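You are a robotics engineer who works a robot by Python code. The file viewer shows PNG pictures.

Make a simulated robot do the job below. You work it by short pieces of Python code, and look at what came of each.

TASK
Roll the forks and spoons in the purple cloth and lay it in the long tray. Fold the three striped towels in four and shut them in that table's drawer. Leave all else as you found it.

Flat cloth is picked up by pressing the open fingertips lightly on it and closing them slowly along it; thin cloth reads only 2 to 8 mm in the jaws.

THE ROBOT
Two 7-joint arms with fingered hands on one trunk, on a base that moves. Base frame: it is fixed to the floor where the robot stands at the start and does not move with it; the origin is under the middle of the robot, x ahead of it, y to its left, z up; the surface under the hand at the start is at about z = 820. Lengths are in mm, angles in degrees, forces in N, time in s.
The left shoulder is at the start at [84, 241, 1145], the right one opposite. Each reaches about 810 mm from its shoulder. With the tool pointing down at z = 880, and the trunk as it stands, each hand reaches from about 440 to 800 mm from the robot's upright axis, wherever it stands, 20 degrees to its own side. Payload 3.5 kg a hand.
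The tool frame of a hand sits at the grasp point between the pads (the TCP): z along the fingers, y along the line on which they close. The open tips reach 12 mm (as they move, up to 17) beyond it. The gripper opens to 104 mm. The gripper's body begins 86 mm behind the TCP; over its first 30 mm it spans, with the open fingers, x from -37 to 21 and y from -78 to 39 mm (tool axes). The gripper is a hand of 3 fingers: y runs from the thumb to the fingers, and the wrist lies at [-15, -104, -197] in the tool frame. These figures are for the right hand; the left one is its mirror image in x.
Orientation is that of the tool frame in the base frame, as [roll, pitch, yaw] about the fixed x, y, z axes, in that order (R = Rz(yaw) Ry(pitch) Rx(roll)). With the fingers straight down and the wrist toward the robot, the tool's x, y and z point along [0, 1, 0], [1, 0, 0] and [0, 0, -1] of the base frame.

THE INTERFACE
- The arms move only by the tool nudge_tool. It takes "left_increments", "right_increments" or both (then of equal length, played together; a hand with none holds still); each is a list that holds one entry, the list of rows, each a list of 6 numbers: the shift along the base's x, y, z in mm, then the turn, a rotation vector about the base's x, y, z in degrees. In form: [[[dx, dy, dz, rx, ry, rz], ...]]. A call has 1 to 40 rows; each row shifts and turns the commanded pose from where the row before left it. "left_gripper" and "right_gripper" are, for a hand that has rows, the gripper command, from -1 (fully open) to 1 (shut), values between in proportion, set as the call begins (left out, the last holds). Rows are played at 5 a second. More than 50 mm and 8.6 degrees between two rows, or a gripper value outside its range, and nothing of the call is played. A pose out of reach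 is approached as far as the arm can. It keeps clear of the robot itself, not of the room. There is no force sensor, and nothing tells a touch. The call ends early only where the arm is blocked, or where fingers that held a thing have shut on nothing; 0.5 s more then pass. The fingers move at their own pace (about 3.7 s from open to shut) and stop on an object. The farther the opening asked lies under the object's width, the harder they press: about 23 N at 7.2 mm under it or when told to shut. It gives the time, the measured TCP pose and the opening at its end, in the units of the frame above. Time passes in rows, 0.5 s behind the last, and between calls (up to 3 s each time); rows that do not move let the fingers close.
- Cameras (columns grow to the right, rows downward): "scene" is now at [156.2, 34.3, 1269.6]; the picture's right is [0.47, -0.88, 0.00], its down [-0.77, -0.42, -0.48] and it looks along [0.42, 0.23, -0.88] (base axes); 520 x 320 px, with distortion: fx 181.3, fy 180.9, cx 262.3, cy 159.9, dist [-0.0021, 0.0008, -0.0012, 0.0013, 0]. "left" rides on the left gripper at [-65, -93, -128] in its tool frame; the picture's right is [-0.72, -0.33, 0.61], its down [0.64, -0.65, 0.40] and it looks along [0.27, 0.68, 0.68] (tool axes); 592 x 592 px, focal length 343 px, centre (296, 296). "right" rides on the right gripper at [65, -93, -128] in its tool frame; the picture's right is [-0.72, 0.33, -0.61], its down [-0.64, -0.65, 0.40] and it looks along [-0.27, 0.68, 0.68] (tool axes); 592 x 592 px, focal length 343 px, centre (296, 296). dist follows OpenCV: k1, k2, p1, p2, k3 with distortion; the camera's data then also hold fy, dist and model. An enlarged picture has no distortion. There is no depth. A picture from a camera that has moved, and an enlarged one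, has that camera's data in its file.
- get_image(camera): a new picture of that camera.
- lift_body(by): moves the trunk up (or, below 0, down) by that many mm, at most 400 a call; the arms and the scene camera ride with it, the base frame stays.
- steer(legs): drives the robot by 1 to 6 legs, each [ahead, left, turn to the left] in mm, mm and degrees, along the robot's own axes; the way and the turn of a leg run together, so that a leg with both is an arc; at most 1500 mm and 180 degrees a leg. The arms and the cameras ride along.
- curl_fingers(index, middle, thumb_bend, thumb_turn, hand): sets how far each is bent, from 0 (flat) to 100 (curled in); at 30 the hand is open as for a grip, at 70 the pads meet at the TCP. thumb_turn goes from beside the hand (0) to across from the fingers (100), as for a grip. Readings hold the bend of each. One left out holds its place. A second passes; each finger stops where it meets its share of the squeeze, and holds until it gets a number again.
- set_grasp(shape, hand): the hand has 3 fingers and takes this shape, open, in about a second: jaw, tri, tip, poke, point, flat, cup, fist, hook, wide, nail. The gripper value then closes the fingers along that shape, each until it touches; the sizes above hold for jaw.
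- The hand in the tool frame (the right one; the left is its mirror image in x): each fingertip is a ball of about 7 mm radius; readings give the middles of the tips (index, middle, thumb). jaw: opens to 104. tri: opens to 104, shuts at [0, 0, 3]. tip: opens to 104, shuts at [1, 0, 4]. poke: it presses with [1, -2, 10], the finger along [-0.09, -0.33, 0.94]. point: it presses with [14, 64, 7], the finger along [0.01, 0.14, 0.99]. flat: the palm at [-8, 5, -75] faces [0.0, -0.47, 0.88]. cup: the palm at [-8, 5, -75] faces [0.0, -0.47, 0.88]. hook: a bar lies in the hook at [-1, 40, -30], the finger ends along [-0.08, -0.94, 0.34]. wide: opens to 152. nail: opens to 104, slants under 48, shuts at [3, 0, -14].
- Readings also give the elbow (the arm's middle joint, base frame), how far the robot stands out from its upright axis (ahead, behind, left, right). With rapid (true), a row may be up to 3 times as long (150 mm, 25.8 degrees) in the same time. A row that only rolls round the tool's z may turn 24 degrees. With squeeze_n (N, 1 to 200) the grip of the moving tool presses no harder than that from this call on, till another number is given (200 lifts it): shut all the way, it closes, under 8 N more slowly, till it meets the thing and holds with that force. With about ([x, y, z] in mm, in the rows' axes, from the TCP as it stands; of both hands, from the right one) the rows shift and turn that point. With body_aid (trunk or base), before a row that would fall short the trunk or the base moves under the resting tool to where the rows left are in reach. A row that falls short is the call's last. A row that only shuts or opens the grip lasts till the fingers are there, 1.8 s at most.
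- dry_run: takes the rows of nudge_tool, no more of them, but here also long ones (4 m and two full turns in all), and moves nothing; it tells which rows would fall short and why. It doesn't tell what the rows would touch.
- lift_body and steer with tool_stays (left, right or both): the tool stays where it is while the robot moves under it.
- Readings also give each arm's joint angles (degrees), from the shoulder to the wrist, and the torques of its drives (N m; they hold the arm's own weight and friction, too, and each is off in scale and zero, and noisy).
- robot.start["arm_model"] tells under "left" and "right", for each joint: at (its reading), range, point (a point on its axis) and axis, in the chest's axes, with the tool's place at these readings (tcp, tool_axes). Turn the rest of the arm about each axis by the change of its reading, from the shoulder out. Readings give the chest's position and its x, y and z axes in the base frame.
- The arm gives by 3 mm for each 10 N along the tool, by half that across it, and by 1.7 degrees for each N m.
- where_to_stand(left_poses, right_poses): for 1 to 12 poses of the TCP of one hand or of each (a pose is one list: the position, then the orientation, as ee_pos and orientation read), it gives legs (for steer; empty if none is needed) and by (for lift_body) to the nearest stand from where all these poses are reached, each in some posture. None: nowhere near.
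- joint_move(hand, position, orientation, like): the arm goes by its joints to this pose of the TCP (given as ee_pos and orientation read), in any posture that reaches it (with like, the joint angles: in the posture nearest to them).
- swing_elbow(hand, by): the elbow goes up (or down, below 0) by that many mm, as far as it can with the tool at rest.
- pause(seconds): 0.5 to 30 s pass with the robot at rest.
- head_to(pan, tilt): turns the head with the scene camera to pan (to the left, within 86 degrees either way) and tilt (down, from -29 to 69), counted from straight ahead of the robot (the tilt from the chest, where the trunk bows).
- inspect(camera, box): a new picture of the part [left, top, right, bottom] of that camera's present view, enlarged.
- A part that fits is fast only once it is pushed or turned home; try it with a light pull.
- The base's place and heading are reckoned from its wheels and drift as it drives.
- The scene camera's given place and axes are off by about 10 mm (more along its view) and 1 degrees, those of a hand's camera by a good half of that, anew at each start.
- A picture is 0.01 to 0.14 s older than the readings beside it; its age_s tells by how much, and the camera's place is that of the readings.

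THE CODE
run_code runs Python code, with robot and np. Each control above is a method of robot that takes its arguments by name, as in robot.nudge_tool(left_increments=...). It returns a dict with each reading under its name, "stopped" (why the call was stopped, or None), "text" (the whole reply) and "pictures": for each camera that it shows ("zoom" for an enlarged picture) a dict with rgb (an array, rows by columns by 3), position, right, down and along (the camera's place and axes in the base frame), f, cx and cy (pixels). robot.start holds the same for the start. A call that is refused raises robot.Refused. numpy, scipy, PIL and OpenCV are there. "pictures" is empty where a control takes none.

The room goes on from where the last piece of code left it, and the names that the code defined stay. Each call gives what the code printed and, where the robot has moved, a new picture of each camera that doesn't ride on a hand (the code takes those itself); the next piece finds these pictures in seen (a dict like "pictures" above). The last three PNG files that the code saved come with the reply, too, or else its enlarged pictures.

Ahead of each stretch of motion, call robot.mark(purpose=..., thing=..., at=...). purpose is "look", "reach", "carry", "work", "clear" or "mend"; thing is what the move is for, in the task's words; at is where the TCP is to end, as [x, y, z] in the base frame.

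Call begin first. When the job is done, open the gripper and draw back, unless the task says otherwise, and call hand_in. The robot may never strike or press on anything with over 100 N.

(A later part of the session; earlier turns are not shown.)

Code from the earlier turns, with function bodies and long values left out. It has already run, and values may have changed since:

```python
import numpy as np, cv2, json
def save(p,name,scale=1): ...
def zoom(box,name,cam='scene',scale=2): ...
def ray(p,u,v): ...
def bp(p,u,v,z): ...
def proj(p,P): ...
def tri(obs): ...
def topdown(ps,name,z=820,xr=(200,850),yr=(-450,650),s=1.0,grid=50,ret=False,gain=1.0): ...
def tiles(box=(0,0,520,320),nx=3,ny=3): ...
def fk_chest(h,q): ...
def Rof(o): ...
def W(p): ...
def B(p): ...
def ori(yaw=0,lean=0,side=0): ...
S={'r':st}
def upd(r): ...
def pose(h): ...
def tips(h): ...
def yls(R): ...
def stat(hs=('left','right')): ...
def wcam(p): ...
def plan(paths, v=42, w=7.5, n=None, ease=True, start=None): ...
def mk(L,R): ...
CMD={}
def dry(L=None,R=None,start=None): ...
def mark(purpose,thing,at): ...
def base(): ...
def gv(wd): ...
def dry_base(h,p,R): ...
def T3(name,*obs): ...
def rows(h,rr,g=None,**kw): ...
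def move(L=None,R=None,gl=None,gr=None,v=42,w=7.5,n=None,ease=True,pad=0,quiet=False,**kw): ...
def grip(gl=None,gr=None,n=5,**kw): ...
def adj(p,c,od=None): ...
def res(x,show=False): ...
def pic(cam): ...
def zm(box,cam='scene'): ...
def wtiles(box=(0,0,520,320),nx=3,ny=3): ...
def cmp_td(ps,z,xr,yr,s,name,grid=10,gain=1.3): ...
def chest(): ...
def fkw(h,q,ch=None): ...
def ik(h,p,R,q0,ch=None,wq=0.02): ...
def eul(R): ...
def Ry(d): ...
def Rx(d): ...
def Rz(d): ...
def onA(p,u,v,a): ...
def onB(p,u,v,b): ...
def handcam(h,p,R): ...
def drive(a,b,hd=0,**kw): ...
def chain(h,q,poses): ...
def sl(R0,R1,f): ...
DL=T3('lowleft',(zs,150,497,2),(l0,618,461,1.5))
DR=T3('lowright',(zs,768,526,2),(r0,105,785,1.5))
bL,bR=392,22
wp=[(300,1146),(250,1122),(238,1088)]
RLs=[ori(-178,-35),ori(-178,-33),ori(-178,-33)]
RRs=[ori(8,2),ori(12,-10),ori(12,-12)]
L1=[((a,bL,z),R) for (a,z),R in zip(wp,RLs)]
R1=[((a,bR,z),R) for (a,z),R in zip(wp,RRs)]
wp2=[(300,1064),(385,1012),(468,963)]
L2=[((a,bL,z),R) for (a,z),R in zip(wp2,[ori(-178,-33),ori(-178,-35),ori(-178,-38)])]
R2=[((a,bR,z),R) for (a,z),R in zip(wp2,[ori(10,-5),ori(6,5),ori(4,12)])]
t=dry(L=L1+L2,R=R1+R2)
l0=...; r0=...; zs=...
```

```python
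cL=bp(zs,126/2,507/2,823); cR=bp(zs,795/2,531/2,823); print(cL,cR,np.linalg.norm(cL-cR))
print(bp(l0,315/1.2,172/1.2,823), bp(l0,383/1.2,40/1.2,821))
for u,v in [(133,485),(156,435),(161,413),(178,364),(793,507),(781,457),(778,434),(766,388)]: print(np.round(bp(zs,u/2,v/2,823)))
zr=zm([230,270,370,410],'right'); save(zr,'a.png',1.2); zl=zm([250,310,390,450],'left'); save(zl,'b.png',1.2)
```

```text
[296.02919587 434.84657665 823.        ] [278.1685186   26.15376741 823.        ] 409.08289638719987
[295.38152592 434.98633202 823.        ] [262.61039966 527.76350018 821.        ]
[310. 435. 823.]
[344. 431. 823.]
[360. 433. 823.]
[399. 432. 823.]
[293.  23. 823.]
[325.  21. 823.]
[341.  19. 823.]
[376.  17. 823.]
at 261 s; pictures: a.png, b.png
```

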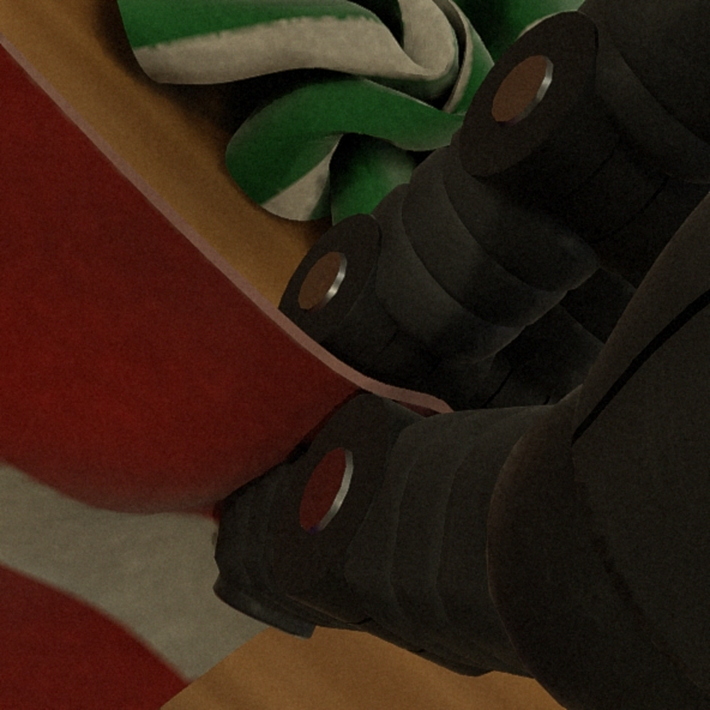

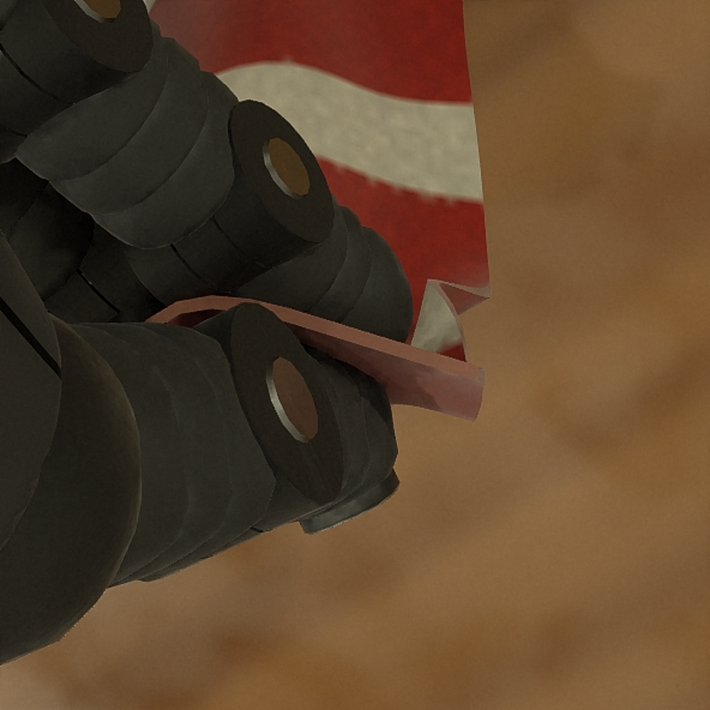

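```python
Lw=[((422,397,961),ori(-178,-38)),((366,404,929),ori(-178,-40)),((326,408,880),ori(-178,-42)),((310,409,847),ori(-178,-44))]
Rw=[((412,27,961),ori(5,15)),((351,34,929),ori(8,20)),((310,38,880),ori(10,24)),((293,39,844),ori(10,27))]
chain('left',S['r']['left_joint angles'],Lw); chain('right',S['r']['right_joint angles'],Rw)
t=dry(L=Lw,R=Rw)
if 'every row' in t:
    mark('work','red striped towel, first fold',Lw[-1][0])
    move(L=Lw,R=Rw,v=22)
    print(S['r']['left_fingertips'],S['r']['right_fingertips'])
    s0=pic('scene'); zs=zm([150,150,390,280]); save(zs,'a.png',2); l0=pic('left'); r0=pic('right'); save(l0,'b.png',1.2); save(r0,'c.png',1.2)
```

```text
[422 397 961] [-178.  -38.    0.] q [ 114.   38. -102.  100.   99.  -85. -117.] err 0.0 elbow [ 222.  608. 1200.] wr [ 383.  381. 1181.]
[366 404 929] [-178.  -40.    0.] q [ 112.   45. -104.  117.   92.  -80. -107.] err 0.0 elbow [ 203.  638. 1187.] wr [ 320.  387. 1147.]
[326 408 880] [-178.  -42.    0.] q [ 107.   48. -108.  127.   81.  -76.  -97.] err 0.0 elbow [ 194.  652. 1163.] wr [ 272.  391. 1097.]
[310 409 847] [-178.  -44.    0.] q [ 103.   48. -111.  131.   71.  -74.  -92.] err 0.0 elbow [ 193.  654. 1143.] wr [ 249.  392. 1061.]
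[412  27 961] [ 5. 15.  0.] q [ 116.   52. -113.  131.   37.  -67.   90.] err 0.0 elbow [ 171. -257. 1190.] wr [ 2.620e+02 -1.000e+00  1.124e+03]
[351  34 929] [ 8. 20. -0.] q [ 105.   57. -113.  144.   18.  -75.   96.] err 4.0 elbow [ 158. -272. 1150.] wr [ 194.   -4. 1080.]
[310  38 880] [10. 24. -0.] q [  75.   60. -102.  144.   -7.  -75.   92.] err 21.4 elbow [ 127. -281. 1065.] wr [ 158.   -9. 1006.]
[293  39 844] [10. 27.  0.] q [  60.   60. -102.  144.  -26.  -78.   94.] err 7.3 elbow [ 103. -280. 1027.] wr [119.  -8. 964.]
right hand would fall short: row 3, 4, 5 (row 3: joint 4 at its end (1 is at the shoulder); short by 18.0 mm and 1.0 degrees; the last pose is in reach with the trunk moved by 50.0 mm; with body_aid the robot looks for a place from which the rows are in reach)
left fingertips at the last pose, as now bent (base frame): [[212.0, 474.0, 844.0], [218.0, 457.0, 844.0], [219.0, 467.0, 850.0]]
right fingertips at the last pose, as now bent (base frame): [[278.0, 110.0, 841.0], [284.0, 96.0, 841.0], [275.0, 101.0, 839.0]]
at 261 s; pictures: scene
```

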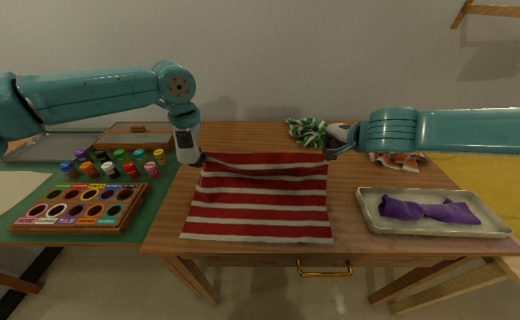

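```python
mark('work','red striped towel, first fold',Lw[-1][0])
drive(-190,205,0); stat()
Lw=[((358,404,926),ori(-178,-40)),((326,408,880),ori(-178,-42)),((310,409,847),ori(-178,-44))]
Rw=[((345,34,926),ori(6,20)),((310,38,880),ori(8,26)),((293,39,844),ori(8,30))]
t=dry(L=Lw,R=Rw)
if 'every row' in t:
    move(L=Lw,R=Rw,v=22)
    print(S['r']['left_fingertips'],S['r']['right_fingertips'])
    s0=pic('scene'); zs=zm([150,130,390,260]); save(zs,'a.png',2); l0=pic('left'); r0=pic('right'); save(l0,'b.png',1.2); save(r0,'c.png',1.2)
```

```text
base [-1.901e+02  2.057e+02  2.000e-01] None
t 262.7 stopped None
left [392.2 393.7 963.1] [-177.4  -38.     0.3] w 0.0 q [112.4, 31.5, -101.3, 85.5, 99.9, -85.3, -125.2] elbow [ 162.  581. 1197.] tau [13.06, -1.21, 8.39, -0.41, -0.13, -0.19, -0.01]
right [393.   23.5 963.6] [ 4.4 11.9 -0.2] w 0.0 q [116.8, 47.2, -112.4, 115.9, 45.7, -59.8, 81.6] elbow [ 115. -237. 1199.] tau [11.5, -0.64, 6.76, -0.92, -0.66, -0.03, 0.03]
every row is in reach
left fingertips at the last pose, as now bent (base frame): [[212.0, 474.0, 844.0], [218.0, 457.0, 844.0], [220.0, 468.0, 850.0]]
right fingertips at the last pose, as now bent (base frame): [[278.0, 110.0, 841.0], [283.0, 96.0, 841.0], [274.0, 101.0, 838.0]]
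t 265.3 stopped None
left [309.7 408.5 847.4] [-177.7  -43.9    0.3] w 0.0 q [103.4, 42.9, -110.1, 113.3, 78.0, -70.5, -105.2] elbow [ 133.  632. 1148.] tau [11.14, -0.48, 8.26, 0.72, -0.13, -0.21, -0.09]
right [293.2  39.2 843.9] [ 7.9 30.  -0.1] w 0.0 q [88.0, 50.9, -122.2, 133.8, -17.0, -77.1, 109.3] elbow [  98. -253. 1085.] tau [9.09, 1.89, 5.12, 2.69, -0.75, -0.44, 0.05]
[[-5.5, 0.0, 3.2], [12.8, -1.1, 3.7], [1.3, -8.3, 2.7]] [[6.2, 0.6, 3.1], [-9.7, 1.2, 4.3], [-1.5, -6.4, 2.7]]
at 265 s; pictures: scene, a.png, b.png, c.png
```

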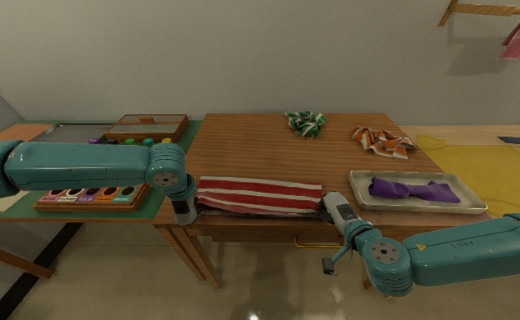

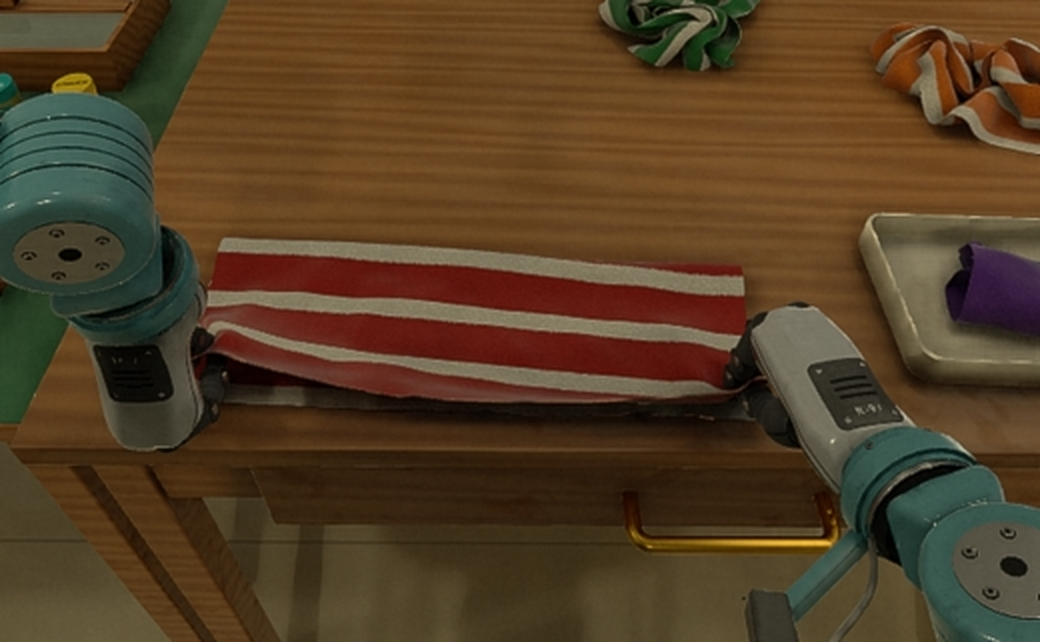

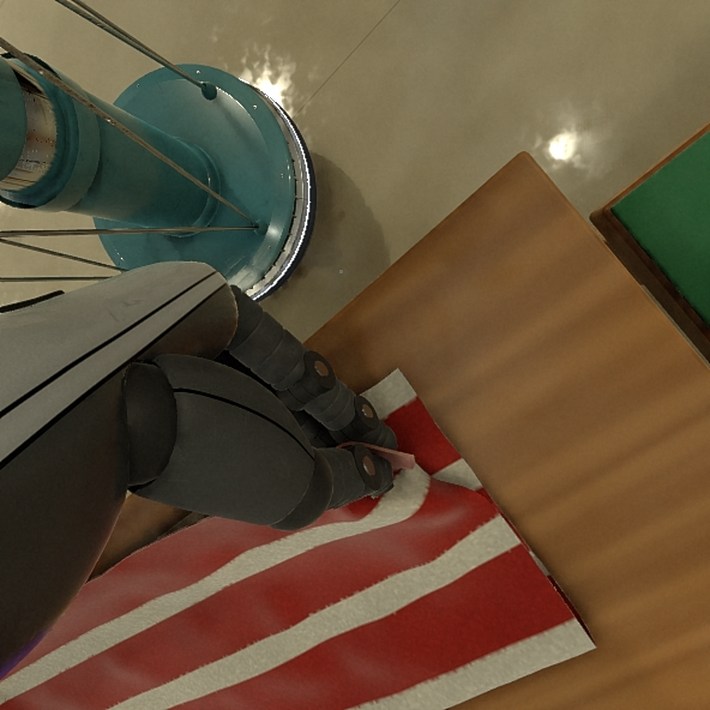

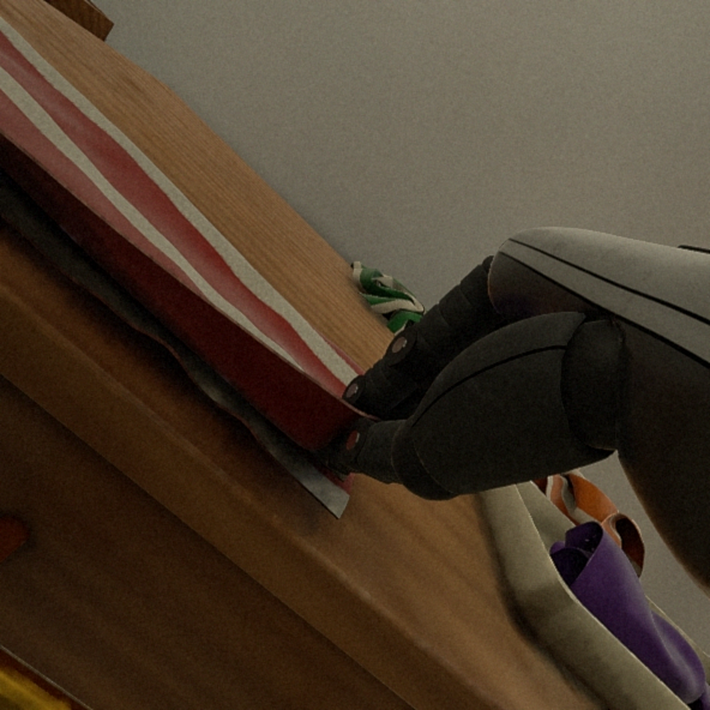

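```python
print(S['r']['trunk travel left (down, up)'],S['r']['stands out'],S['r']['chest position'],S['r']['chest axes'])
pl,Rl=CMD['left']; pr,Rr=CMD['right']
Lw=[(pl+[-4,0,3],Rl),(pl+[-30,6,26],Rl),(pl+[-48,20,75],ori(-160,-30))]
Rw=[(pr+[-3,0,3],Rr),(pr+[-24,-6,28],Rr),(pr+[-44,-10,60],ori(8,24,8))]
t=dry(L=Lw,R=Rw)
if 'every row' in t:
    mark('clear','red striped towel',Lw[-1][0])
    move(L=[(pl+[0,0,1],Rl)],R=[(pr+[0,0,2],Rr)],gl=gv(16),gr=gv(16),n=3,quiet=True)
    move(L=Lw,R=Rw,v=22)
    s0=pic('scene'); zs=zm([150,150,390,280]); save(zs,'a.png',2); l0=pic('left'); r0=pic('right'); save(l0,'b.png',1.2); save(r0,'c.png',1.2)
```

```text
[-243.0, 511.0] [520.0, 240.0, 500.0, 530.0] [-166.4, 172.9, 1148.3] [[0.9588, 0.221, -0.1783], [-0.2246, 0.9745, 0.0], [0.1738, 0.04, 0.984]]
right hand would fall short: row 2, 3, 4 (row 2: joint 4 at its end (1 is at the shoulder); short by 10.0 mm and 2.0 degrees; the last pose is in reach with the trunk moved by 50.0 mm; with body_aid the robot looks for a place from which the rows are in reach)
left fingertips at the last pose, as now bent (base frame): [[158.0, 483.0, 919.0], [169.0, 468.0, 918.0], [169.0, 480.0, 923.0]]
right fingertips at the last pose, as now bent (base frame): [[236.0, 90.0, 903.0], [243.0, 77.0, 900.0], [233.0, 81.0, 899.0]]
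at 265 s; pictures: scene
```

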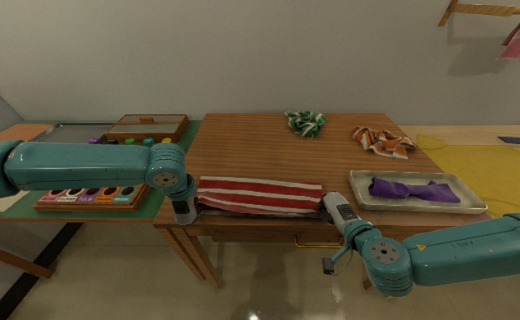

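```python
Rw=[(pr+[-3,0,3],Rr),(pr+[-22,-5,27],ori(8,21,6)),(pr+[-46,-8,42],ori(5,10,20))]
t=dry(L=Lw,R=Rw)
if 'every row' in t:
    mark('clear','red striped towel',Lw[-1][0])
    move(L=[(pl+[0,0,1],Rl)],R=[(pr+[0,0,2],Rr)],gl=gv(16),gr=gv(16),n=3,quiet=True)
    move(L=Lw,R=Rw,v=22)
    s0=pic('scene'); zs=zm([150,150,390,280]); save(zs,'a.png',2); l0=pic('left'); r0=pic('right'); save(l0,'b.png',1.2); save(r0,'c.png',1.2)
```

```text
every row is in reach
left fingertips at the last pose, as now bent (base frame): [[158.0, 483.0, 919.0], [169.0, 468.0, 918.0], [169.0, 480.0, 923.0]]
right fingertips at the last pose, as now bent (base frame): [[233.0, 92.0, 886.0], [239.0, 79.0, 880.0], [229.0, 83.0, 882.0]]
t 268.6 stopped None
left [261.5 428.8 922.2] [-1.60e+02 -2.98e+01  1.00e-01] w 16.8 q [110.3, 47.5, -102.6, 113.5, 101.4, -83.3, -96.2] elbow [ 116.  650. 1179.] tau [10.73, -0.74, 8.03, 0.56, 0.03, -0.2, -0.01]
right [248.   31.3 886.3] [ 5.  10.  20.1] w 17.7 q [103.2, 69.5, -119.7, 141.1, 16.9, -47.6, 102.9] elbow [  26. -308. 1138.] tau [7.23, 0.58, 5.79, 1.59, -0.45, 0.11, -0.03]
at 269 s; pictures: scene, a.png, b.png, c.png
```

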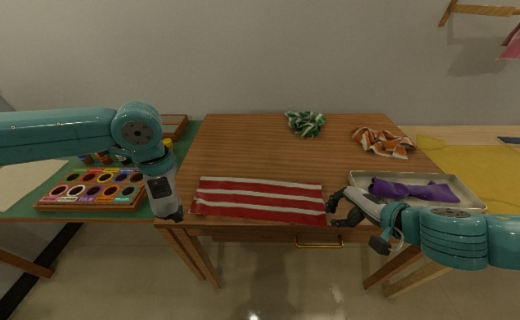

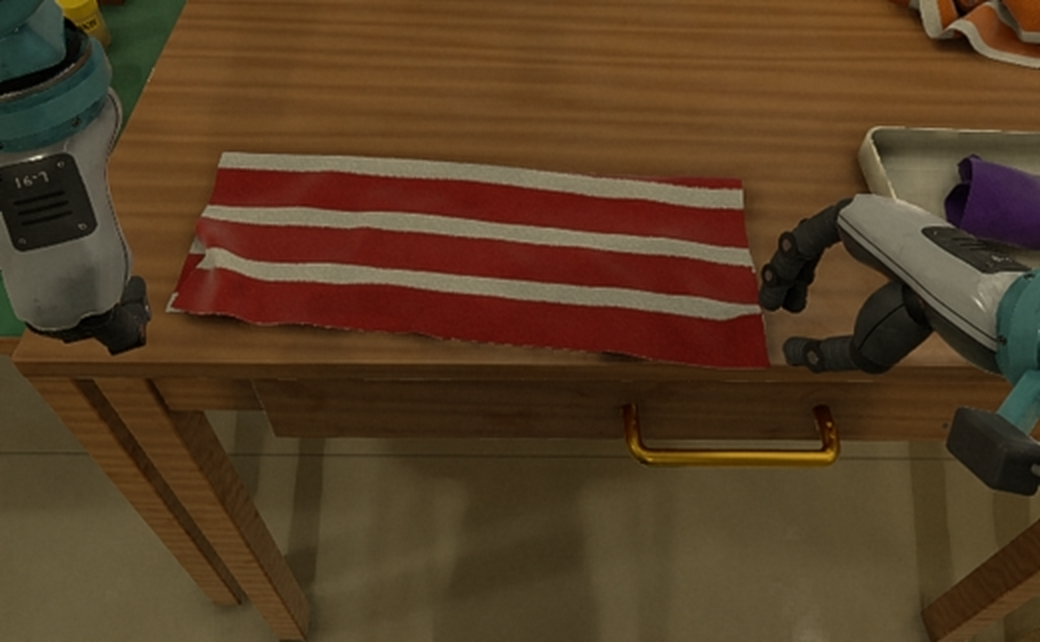

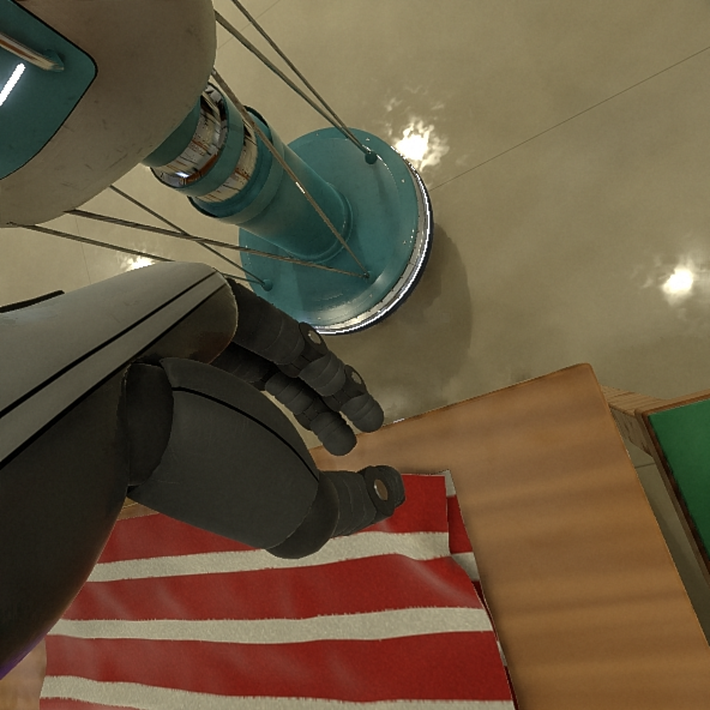

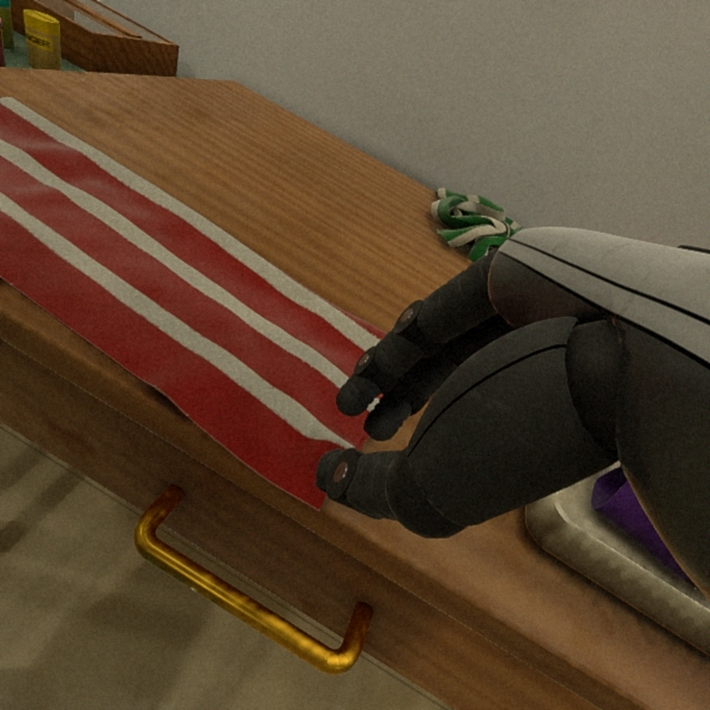

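```python
h1=T3('bar left',(zs,640,456,2),(r0,146,541,1.2)); h2=T3('bar right',(zs,831,456,2),(r0,338,661,1.2))
T3('post l',(zs,630,406,2),(r0,177,491,1.2)); T3('post r',(zs,822,408,2),(r0,365,608,1.2))
for u,v in [(200,579),(250,611),(290,637)]: print(onA(r0,u/1.2,v/1.2,232), bp(r0,u/1.2,v/1.2,735))
for nm,(u,v) in dict(fl=(221,153),fr=(742,180),nr=(770,367),nl=(168,311),fm=(490,166),nm=(470,341)).items(): print(nm,np.round(bp(zs,u/2,v/2,826)))
zr=zm([90,390,330,590],'right'); save(zr,'a.png',1.5)
for Rh in (ori(0,15,30),ori(0,10,45),ori(0,25,45),ori(15,10,40)):
    print(yls(Rh)); chain('right',S['r']['right_joint angles'],[((232,37,770),Rh),((232,37,728),Rh),((130,37,728),Rh),((20,37,728),Rh)])
```

```text
bar left [233.7 104.4 730.8] [0.6, 0.6]
bar right [228.1 -25.4 744.7] [0.2, 0.2]
post l [265.1 108.3 739.5] [1.3, 1.3]
post r [265.3 -33.2 736.3] [0.8, 0.8]
[232.          64.85059747 728.19443101] [229.61560402  64.21980831 735.        ]
[232.          29.66614981 727.20936175] [229.28019113  29.93708561 735.        ]
[232.           1.59908554 725.92077061] [228.845018    2.8298891 735.       ]
fl [440. 433. 826.]
fr [409.  10. 826.]
nr [251.  30. 826.]
nl [293. 432. 826.]
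fm [425. 210. 826.]
nm [270. 224. 826.]
[ 0. 15. 30.]
[232  37 770] [ 0. 15. 30.] q [  72.   64. -117.  126.  -33.  -44.  138.] err 0.0 elbow [  26. -295. 1061.] wr [ 89. -75. 901.]
[232  37 728] [ 0. 15. 30.] q [  66.   60. -117.  118.  -41.  -43.  145.] err 0.0 elbow [  33. -282. 1038.] wr [ 89. -75. 859.]
[130  37 728] [ 0. 15. 30.] q [  56.   65. -122.  129.  -54.  -56.  144.] err 0.0 elbow [  -6. -297. 1029.] wr [-13. -75. 859.]
[ 20  37 728] [ 0. 15. 30.] q [  41.   64. -130.  132.  -71.  -70.  144.] err 0.0 elbow [ -42. -297. 1008.] wr [-123.  -75.  859.]
[ 0. 10. 45.]
[232  37 770] [ 0. 10. 45.] q [  65.   68. -110.  118.  -56.  -26.  169.] err 0.1 elbow [   6. -303. 1058.] wr [ 107. -113.  879.]
[232  37 728] [ 0. 10. 45.] q [ 47.  64. -93. 109. -65. -22. 172.] err 0.1 elbow [ -10. -292. 1017.] wr [ 107. -113.  837.]
[130  37 728] [ 0. 10. 45.] q [ 37.  70. -98. 121. -74. -34. 170.] err 0.0 elbow [ -49. -309. 1029.] wr [   5. -113.  837.]
[ 20  37 728] [ 0. 10. 45.] q [  25.   72. -107.  125.  -87.  -49.  169.] err 0.0 elbow [ -82. -314. 1030.] wr [-105. -113.  837.]
[ 0. 25. 45.]
[232  37 770] [ 0. 25. 45.] q [ 27.  65. -72. 114. -82. -26. 172.] err 0.7 elbow [ -51. -298. 1005.] wr [  83. -112.  843.]
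[232  37 728] [ 0. 25. 45.] q [ 12.  57. -56. 107. -90. -19. 172.] err 7.4 elbow [ -80. -275.  963.] wr [  81. -106.  809.]
[130  37 728] [ 0. 25. 45.] q [ 29.  66. -96. 115. -91. -47. 172.] err 3.9 elbow [ -58. -300. 1006.] wr [ -21. -109.  804.]
[ 20  37 728] [ 0. 25. 45.] q [  18.   67. -104.  116. -102.  -61.  170.] err 0.0 elbow [ -92. -302. 1004.] wr [-129. -113.  801.]
[15. 10. 40.]
[232  37 770] [15. 10. 40.] q [ 48.  68. -82. 113.   3.  -2.  98.] err 0.1 elbow [ -16. -304. 1039.] wr [ 145. -130.  891.]
[232  37 728] [15. 10. 40.] q [ 39.  63. -76. 105.   1.   2.  95.] err 0.0 elbow [ -20. -291. 1008.] wr [ 145. -130.  849.]
[130  37 728] [15. 10. 40.] q [ -2.  66. -44. 119.  -7.  -1.  89.] err 0.0 elbow [-112. -303. 1005.] wr [  43. -130.  849.]
[ 20  37 728] [15. 10. 40.] q [-42.  59. -17. 126. -14.   4.  78.] err 0.0 elbow [-217. -288. 1024.] wr [ -67. -130.  849.]
at 269 s; pictures: a.png
```

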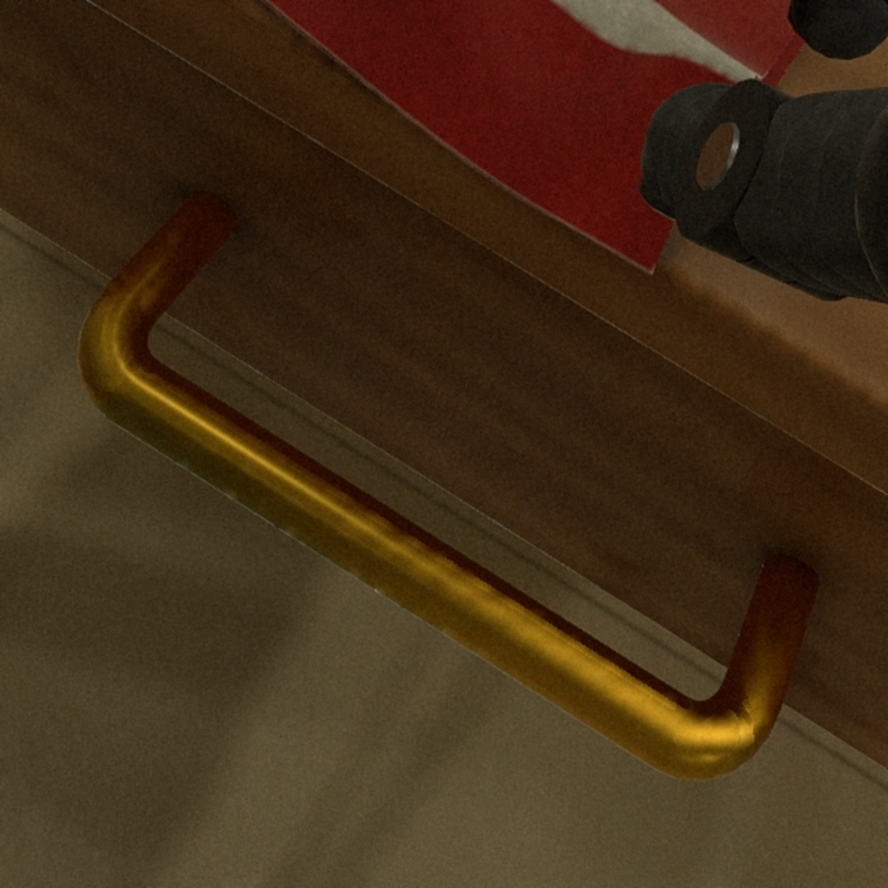

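```python
import io,contextlib
def dq(L=None,R=None,start=None):
    with contextlib.redirect_stdout(io.StringIO()): return dry(L,R,start)
for bh in (10,):
  for y,l,s in [(0,28,15),(0,28,25),(0,25,32),(8,25,25),(15,25,20),(0,20,25)]:
    Rh=ori(y,l,s); z=Rh[:,2]; G=np.array([228,bh,738.])+6*z
    t=dq(R=[((205,bh+5,830),Rh),(G-40*z,Rh),(G,Rh),(G-[100,0,0],Rh),(G-[150,0,0],Rh),(G-[180,0,0],Rh),(G-[200,0,0],Rh)])
    print(y,l,s,t.split('\n')[0][:260])
```

```text
0 28 15 right hand would fall short: row 1, 2 (row 1: joint 4 at its end (1 is at the shoulder); short by 12.0 mm and 3.0 degrees; another posture of the arm reaches the last pose; with body_aid the robot looks for a place from which the rows are in reach)
0 28 25 right hand would fall short: row 1, 2 (row 1: joint 4 at its end (1 is at the shoulder); short by 10.0 mm and 2.0 degrees; another posture of the arm reaches the last pose; with body_aid the robot looks for a place from which the rows are in reach)
0 25 32 every row is in reach
8 25 25 every row is in reach
15 25 20 every row is in reach
0 20 25 right hand would fall short: row 1 (row 1: joint 4 at its end (1 is at the shoulder); short by 10.0 mm and 1.0 degrees; another posture of the arm reaches the last pose; with body_aid the robot looks for a place from which the rows are in reach)
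at 269 s; pictures: scene
```

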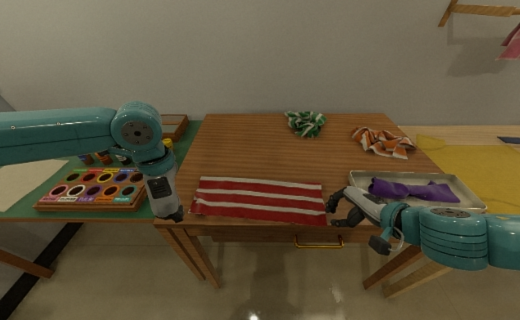

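```python
Rh=ori(4,26,29); z=Rh[:,2]; G=np.array([228,16,738.])+6*z
Rw=[((208,2,832),ori(5,20,27)),(G-42*z,Rh),(G,Rh)]
RLp=ori(-86,0.6)
Lw=[((320,370,925),ori(-130,-16)),((375,285,910),ori(-98,-4)),((400,245,895),RLp)]
t=dry(L=Lw,R=Rw+[(G-[100,0,0],Rh),(G-[200,0,0],Rh)])
if 'every row' in t:
    mark('reach','drawer handle',G)
    move(L=Lw,R=Rw,gl=gv(40),gr=gv(26),v=30)
    print(np.round(tips('right'),1))
    zs=zm([260,190,400,280]); save(zs,'a.png',2); r0=pic('right'); save(r0,'b.png',1.3); l0=pic('left'); save(l0,'c.png',1.2)
```

```text
every row is in reach
left fingertips at the last pose, as now bent (base frame): [[335.0, 312.0, 891.0], [350.0, 316.0, 891.0], [331.0, 343.0, 891.0]]
right fingertips at the last pose, as now bent (base frame): [[36.0, 36.0, 739.0], [44.0, 22.0, 732.0], [12.0, 22.0, 724.0]]
t 272.1 stopped None
left [399.7 245.1 894.7] [-85.9   0.7   0.1] w 40.0 q [98.2, 19.6, -97.8, 63.2, 122.0, -55.8, -53.9] elbow [ 188.  521. 1130.] tau [14.26, -0.27, 8.24, 0.55, 0.5, 0.17, 0.08]
right [224.5  19.1 733.9] [ 3.5 27.  29.1] w 27.0 q [60.6, 62.7, -116.9, 115.3, -64.2, -47.9, 154.0] elbow [  13. -291. 1031.] tau [10.36, 3.72, 8.46, 0.26, -0.19, -1.99, 0.14]
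[[241.8  27.3 742.9]
 [246.8  12.8 734.7]
 [207.1  19.9 720.9]]
at 272 s; pictures: scene, a.png, b.png, c.png
```

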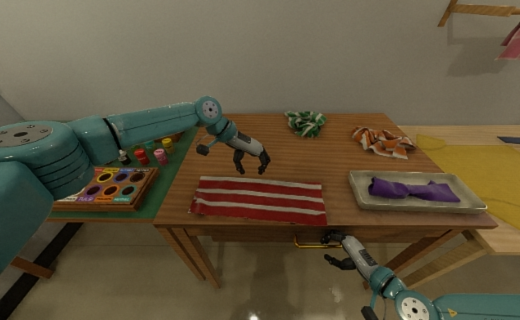

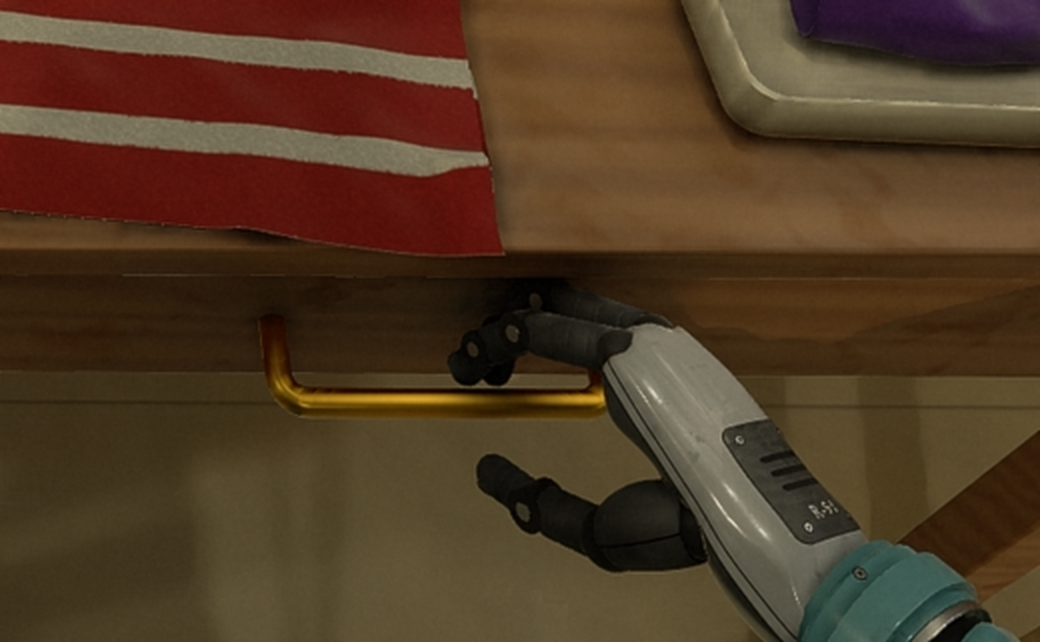

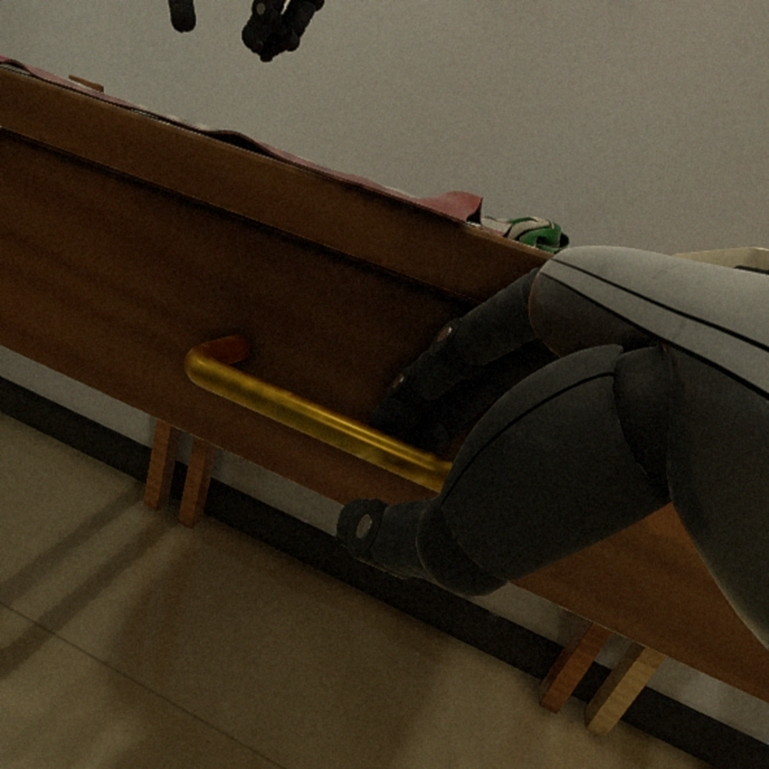

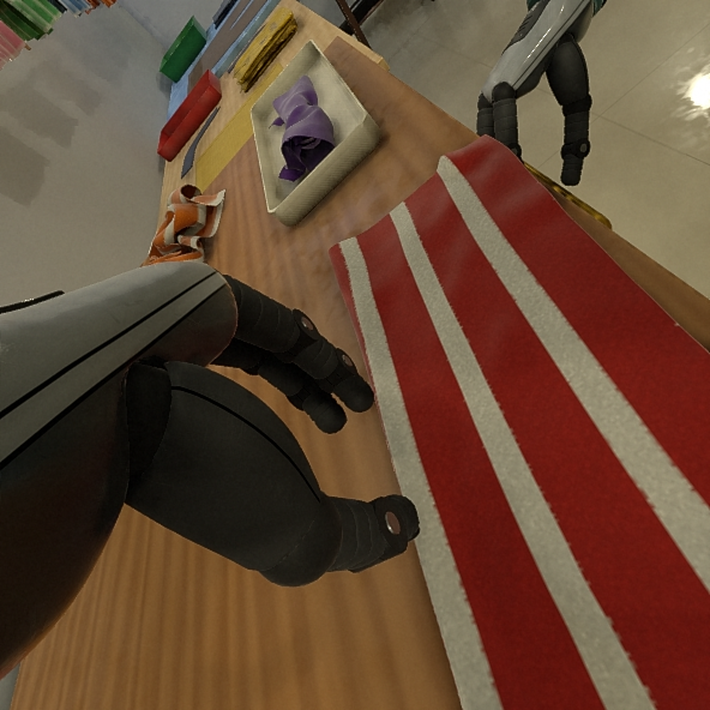

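```python
G=np.array([226,19,731.])
mark('reach','drawer handle',G)
move(R=[(G,Rh)],gr=1,n=2,pad=3,squeeze_n=200); print(S['r']['right_fingertips'],S['r']['right_gripper_width'])
mark('work','drawer, pull open',G-[202,0,0])
move(R=[(G-[202,0,0],Rh)],v=22); print(S['r']['right_fingertips'],S['r']['right_gripper_width'])
s0=pic('scene'); save(s0,'a.png',2); r0=pic('right'); save(r0,'b.png',1.2)
```

```text
t 273.6 stopped None
right [228.1  19.1 730.9] [ 4.2 26.  29. ] w 3.8 q [61.3, 62.6, -116.8, 114.7, -63.5, -46.2, 154.2] elbow [  15. -291. 1032.] tau [5.33, 4.69, 4.14, 3.92, -0.7, -0.83, 0.12]
[[6.2, 14.9, 2.7], [-10.8, 3.6, 4.2], [-0.1, -3.3, 1.9]] 3.8
t 276.2 stopped None
right [ 26.6  18.6 727. ] [ 4.  25.8 28.9] w 2.0 q [32.8, 67.4, -122.3, 124.4, -86.7, -69.2, 147.7] elbow [ -64. -303. 1011.] tau [0.34, 5.53, 1.32, 8.69, -2.82, -0.96, 0.4]
[[6.9, 10.7, 2.8], [-8.3, -0.9, 1.6], [2.3, -1.1, 1.4]] 2.0
at 276 s; pictures: scene, a.png, b.png
```

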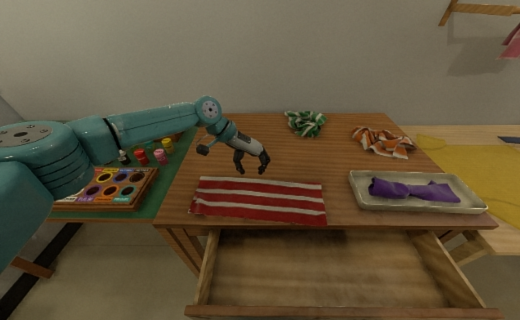

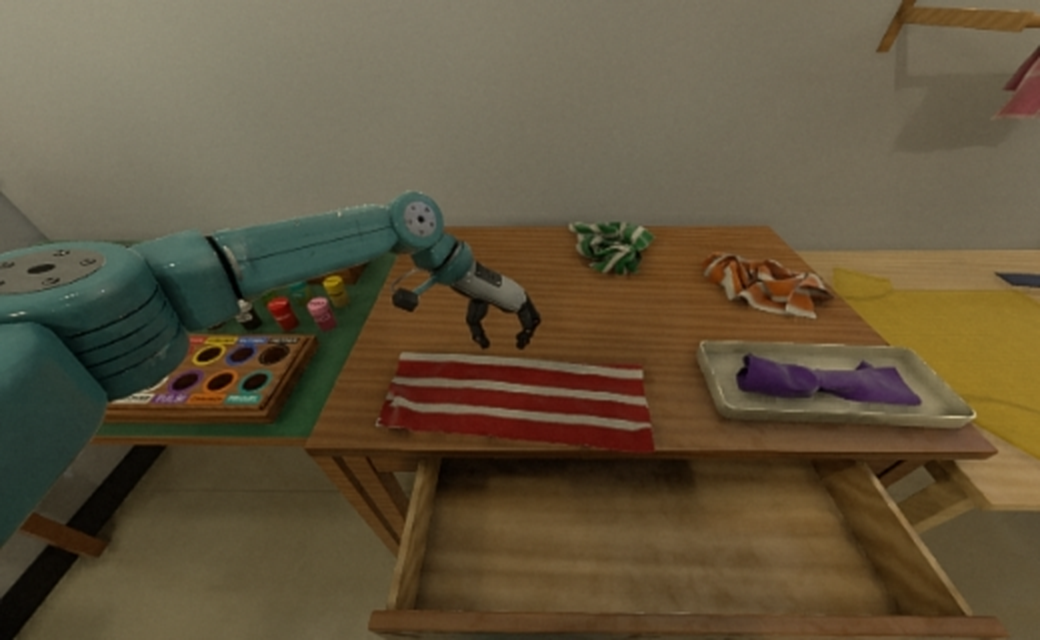

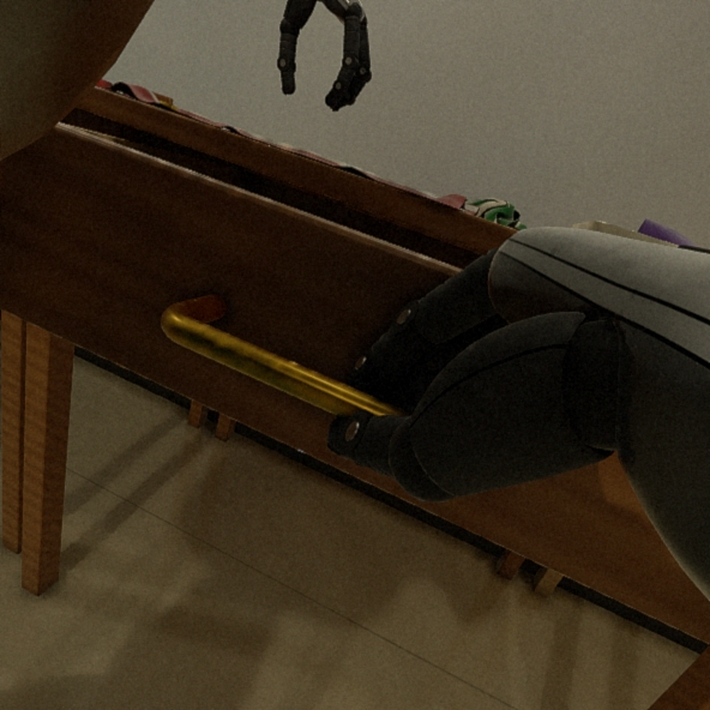

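```python
zs=zm([170,200,520,320]); print(zs['rgb'].shape); save(zs,'a.png',2.5); l0=pic('left'); save(l0,'b.png',1.5)
```

```text
(321, 520, 3)
at 276 s; pictures: a.png, b.png
```

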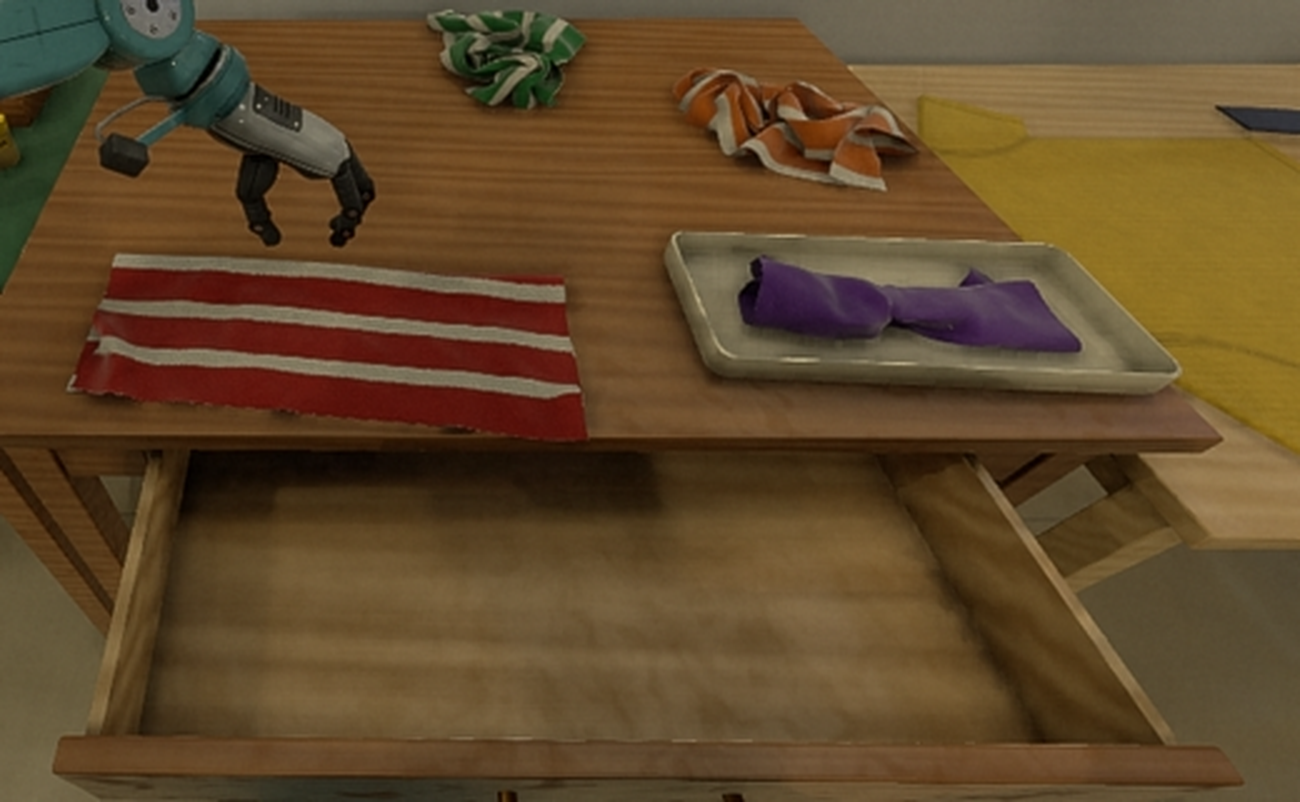

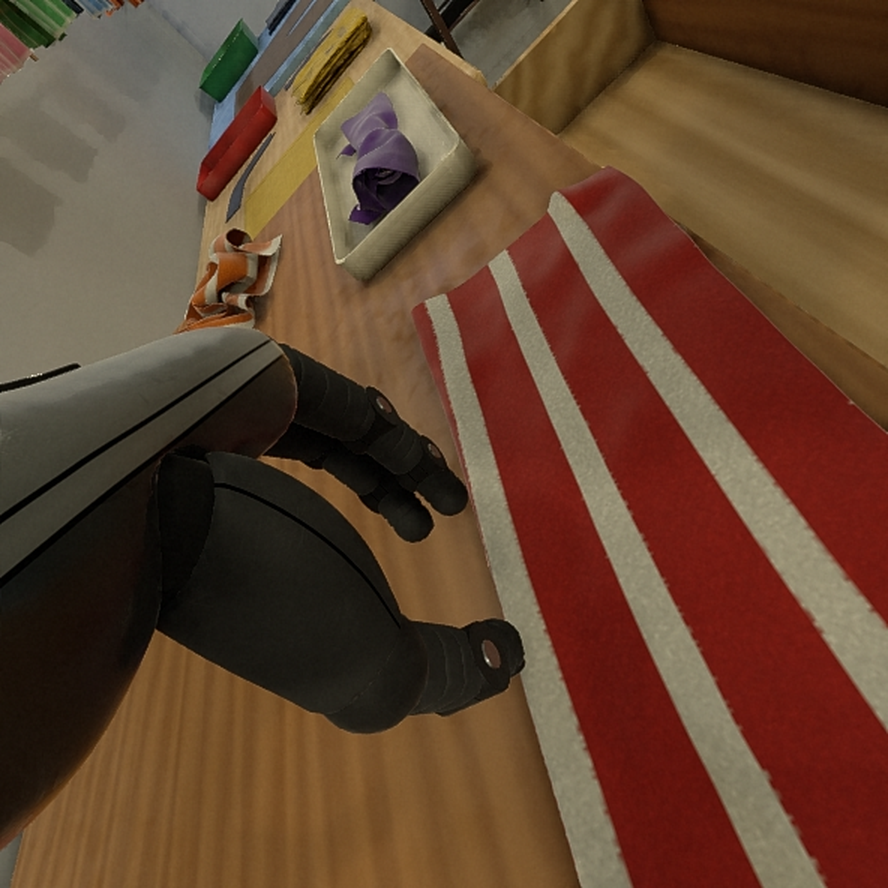

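```python
for zf in (670,680,690,700,710):
    print(zf,'scene R',[np.round(bp(zs,u/2.5,v/2.5,zf)) for u,v in [(880,458),(1040,738)]],'L',[np.round(bp(zs,u/2.5,v/2.5,zf)) for u,v in [(189,452),(139,733)]],'left cam',[np.round(bp(l0,u/1.5,v/1.5,zf)) for u,v in [(657,41),(560,134),(887,108)]])
for zt in (775,785,795):
    print(zt,'wall tops',[np.round(bp(zs,u/2.5,v/2.5,zt)) for u,v in [(162,452),(101,733),(965,457),(1158,742)]],'front',[np.round(bp(zs,u/2.5,v/2.5,zt)) for u,v in [(60,737),(53,770),(1220,748),(1243,785)]])
print([np.round(onA(zs,u/2.5,v/2.5,258)) for u,v in [(800,438),(800,451)]])
```

```text
670 scene R [array([ 312., -305.,  670.]), array([  99., -297.,  670.])] L [array([321., 366., 670.]), array([103., 366., 670.])] left cam [array([  61., -322.,  670.]), array([ 197., -324.,  670.]), array([ 63., -10., 670.])]
680 scene R [array([ 307., -297.,  680.]), array([  97., -289.,  680.])] L [array([316., 364., 680.]), array([101., 363., 680.])] left cam [array([  69., -303.,  680.]), array([ 201., -306.,  680.]), array([ 71.,   0., 680.])]
690 scene R [array([ 302., -289.,  690.]), array([  96., -281.,  690.])] L [array([311., 361., 690.]), array([100., 361., 690.])] left cam [array([  76., -284.,  690.]), array([ 205., -287.,  690.]), array([ 79.,  10., 690.])]
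700 scene R [array([ 297., -281.,  700.]), array([  94., -273.,  700.])] L [array([306., 359., 700.]), array([ 98., 358., 700.])] left cam [array([  84., -266.,  700.]), array([ 209., -268.,  700.]), array([ 86.,  19., 700.])]
710 scene R [array([ 293., -273.,  710.]), array([  93., -265.,  710.])] L [array([301., 356., 710.]), array([ 96., 356., 710.])] left cam [array([  92., -247.,  710.]), array([ 212., -249.,  710.]), array([ 94.,  29., 710.])]
775 wall tops [array([268., 362., 775.]), array([ 86., 363., 775.]), array([ 261., -289.,  775.]), array([  81., -284.,  775.])] front [array([ 84., 388., 775.]), array([ 69., 387., 775.]), array([  78., -318.,  775.]), array([  61., -316.,  775.])]
785 wall tops [array([263., 359., 785.]), array([ 84., 360., 785.]), array([ 256., -279.,  785.]), array([  79., -274.,  785.])] front [array([ 83., 385., 785.]), array([ 67., 384., 785.]), array([  77., -308.,  785.]), array([  60., -306.,  785.])]
795 wall tops [array([258., 356., 795.]), array([ 83., 357., 795.]), array([ 251., -270.,  795.]), array([  78., -265.,  795.])] front [array([ 81., 381., 795.]), array([ 66., 381., 795.]), array([  75., -298.,  795.]), array([  59., -296.,  795.])]
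[array([ 258., -137.,  813.]), array([ 258., -146.,  793.])]
at 276 s; pictures: none, as the robot has not moved
```

```python
mark('work','drawer, pull open',[-4,19,728])
drive(-220,205.7,0.2); stat()
pr,Rr=pose('right'); z=Rr[:,2]
RRp=ori(94,0.6)
Rw=[(pr-40*z+[-4,0,0],Rr),(pr+[0,-30,105],ori(20,15,30)),((110,40,900),ori(55,5,15)),((240,160,900),ori(85,1,3)),((300,212,885),RRp)]
Lw=[((372,245,895),RLp),((376,244,895),RLp),((385,242,892),RLp),((395,238,888),RLp),((398,236,885),RLp)]
chain('right',S['r']['right_joint angles'],Rw)
t=dry(L=Lw,R=Rw)
zs=zm([170,200,520,320]); save(zs,'a.png',2.5)
```

```text
base [-2.175e+02  2.065e+02 -1.000e-01] None
t 277.6 stopped None
left [370.4 244.6 893.7] [-85.9   0.6   0. ] w 40.0 q [98.2, 19.5, -97.8, 63.2, 122.0, -55.8, -53.9] elbow [ 157.  521. 1130.] tau [14.38, 0.4, 8.38, 0.5, 0.51, 0.14, 0.02]
right [ -4.2  18.6 727. ] [ 4.  25.8 28.9] w 1.7 q [32.8, 67.3, -122.3, 124.4, -86.6, -69.2, 147.7] elbow [ -95. -304. 1011.] tau [0.65, 5.86, 1.08, 8.74, -2.79, -1.03, 0.37]
[-22.  -2. 759.] [ 4. 26. 29.] q [  32.   75. -125.  130.  -92.  -69.  149.] err 0.0 elbow [-111. -321. 1046.] wr [-180. -122.  862.]
[ -4. -11. 832.] [20. 15. 30.] q [  33.  102. -101.  144. -102.  -27.  171.] err 5.6 elbow [-151. -337. 1175.] wr [ -99. -171.  956.]
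[110  40 900] [55.  5. 15.] q [ 135.   74. -147.  139.  -77.   24.  172.] err 10.9 elbow [ -38. -321. 1181.] wr [ 105. -107. 1071.]
[240 160 900] [85.  1.  3.] q [ 114.   33. -118.  104.  -59.   34.  147.] err 0.0 elbow [ 129. -177. 1196.] wr [ 256.   50. 1094.]
[300 212 885] [94.  1. -0.] q [ 105.   19. -109.   80.  -53.   45.  129.] err 0.0 elbow [ 160. -108. 1158.] wr [ 323.  107. 1081.]
right hand would fall short: row 4, 5, 6, 7, 8 (row 4: joint 4 at its end (1 is at the shoulder); short by 26.0 mm and 7.0 degrees; another posture of the arm reaches the last pose; with body_aid the robot looks for a place from which the rows are in reach)
left fingertips at the last pose, as now bent (base frame): [[336.0, 290.0, 882.0], [352.0, 295.0, 883.0], [326.0, 345.0, 883.0]]
right fingertips at the last pose, as now bent (base frame): [[235.0, 282.0, 882.0], [253.0, 275.0, 883.0], [243.0, 271.0, 884.0]]
at 278 s; pictures: scene, a.png
```

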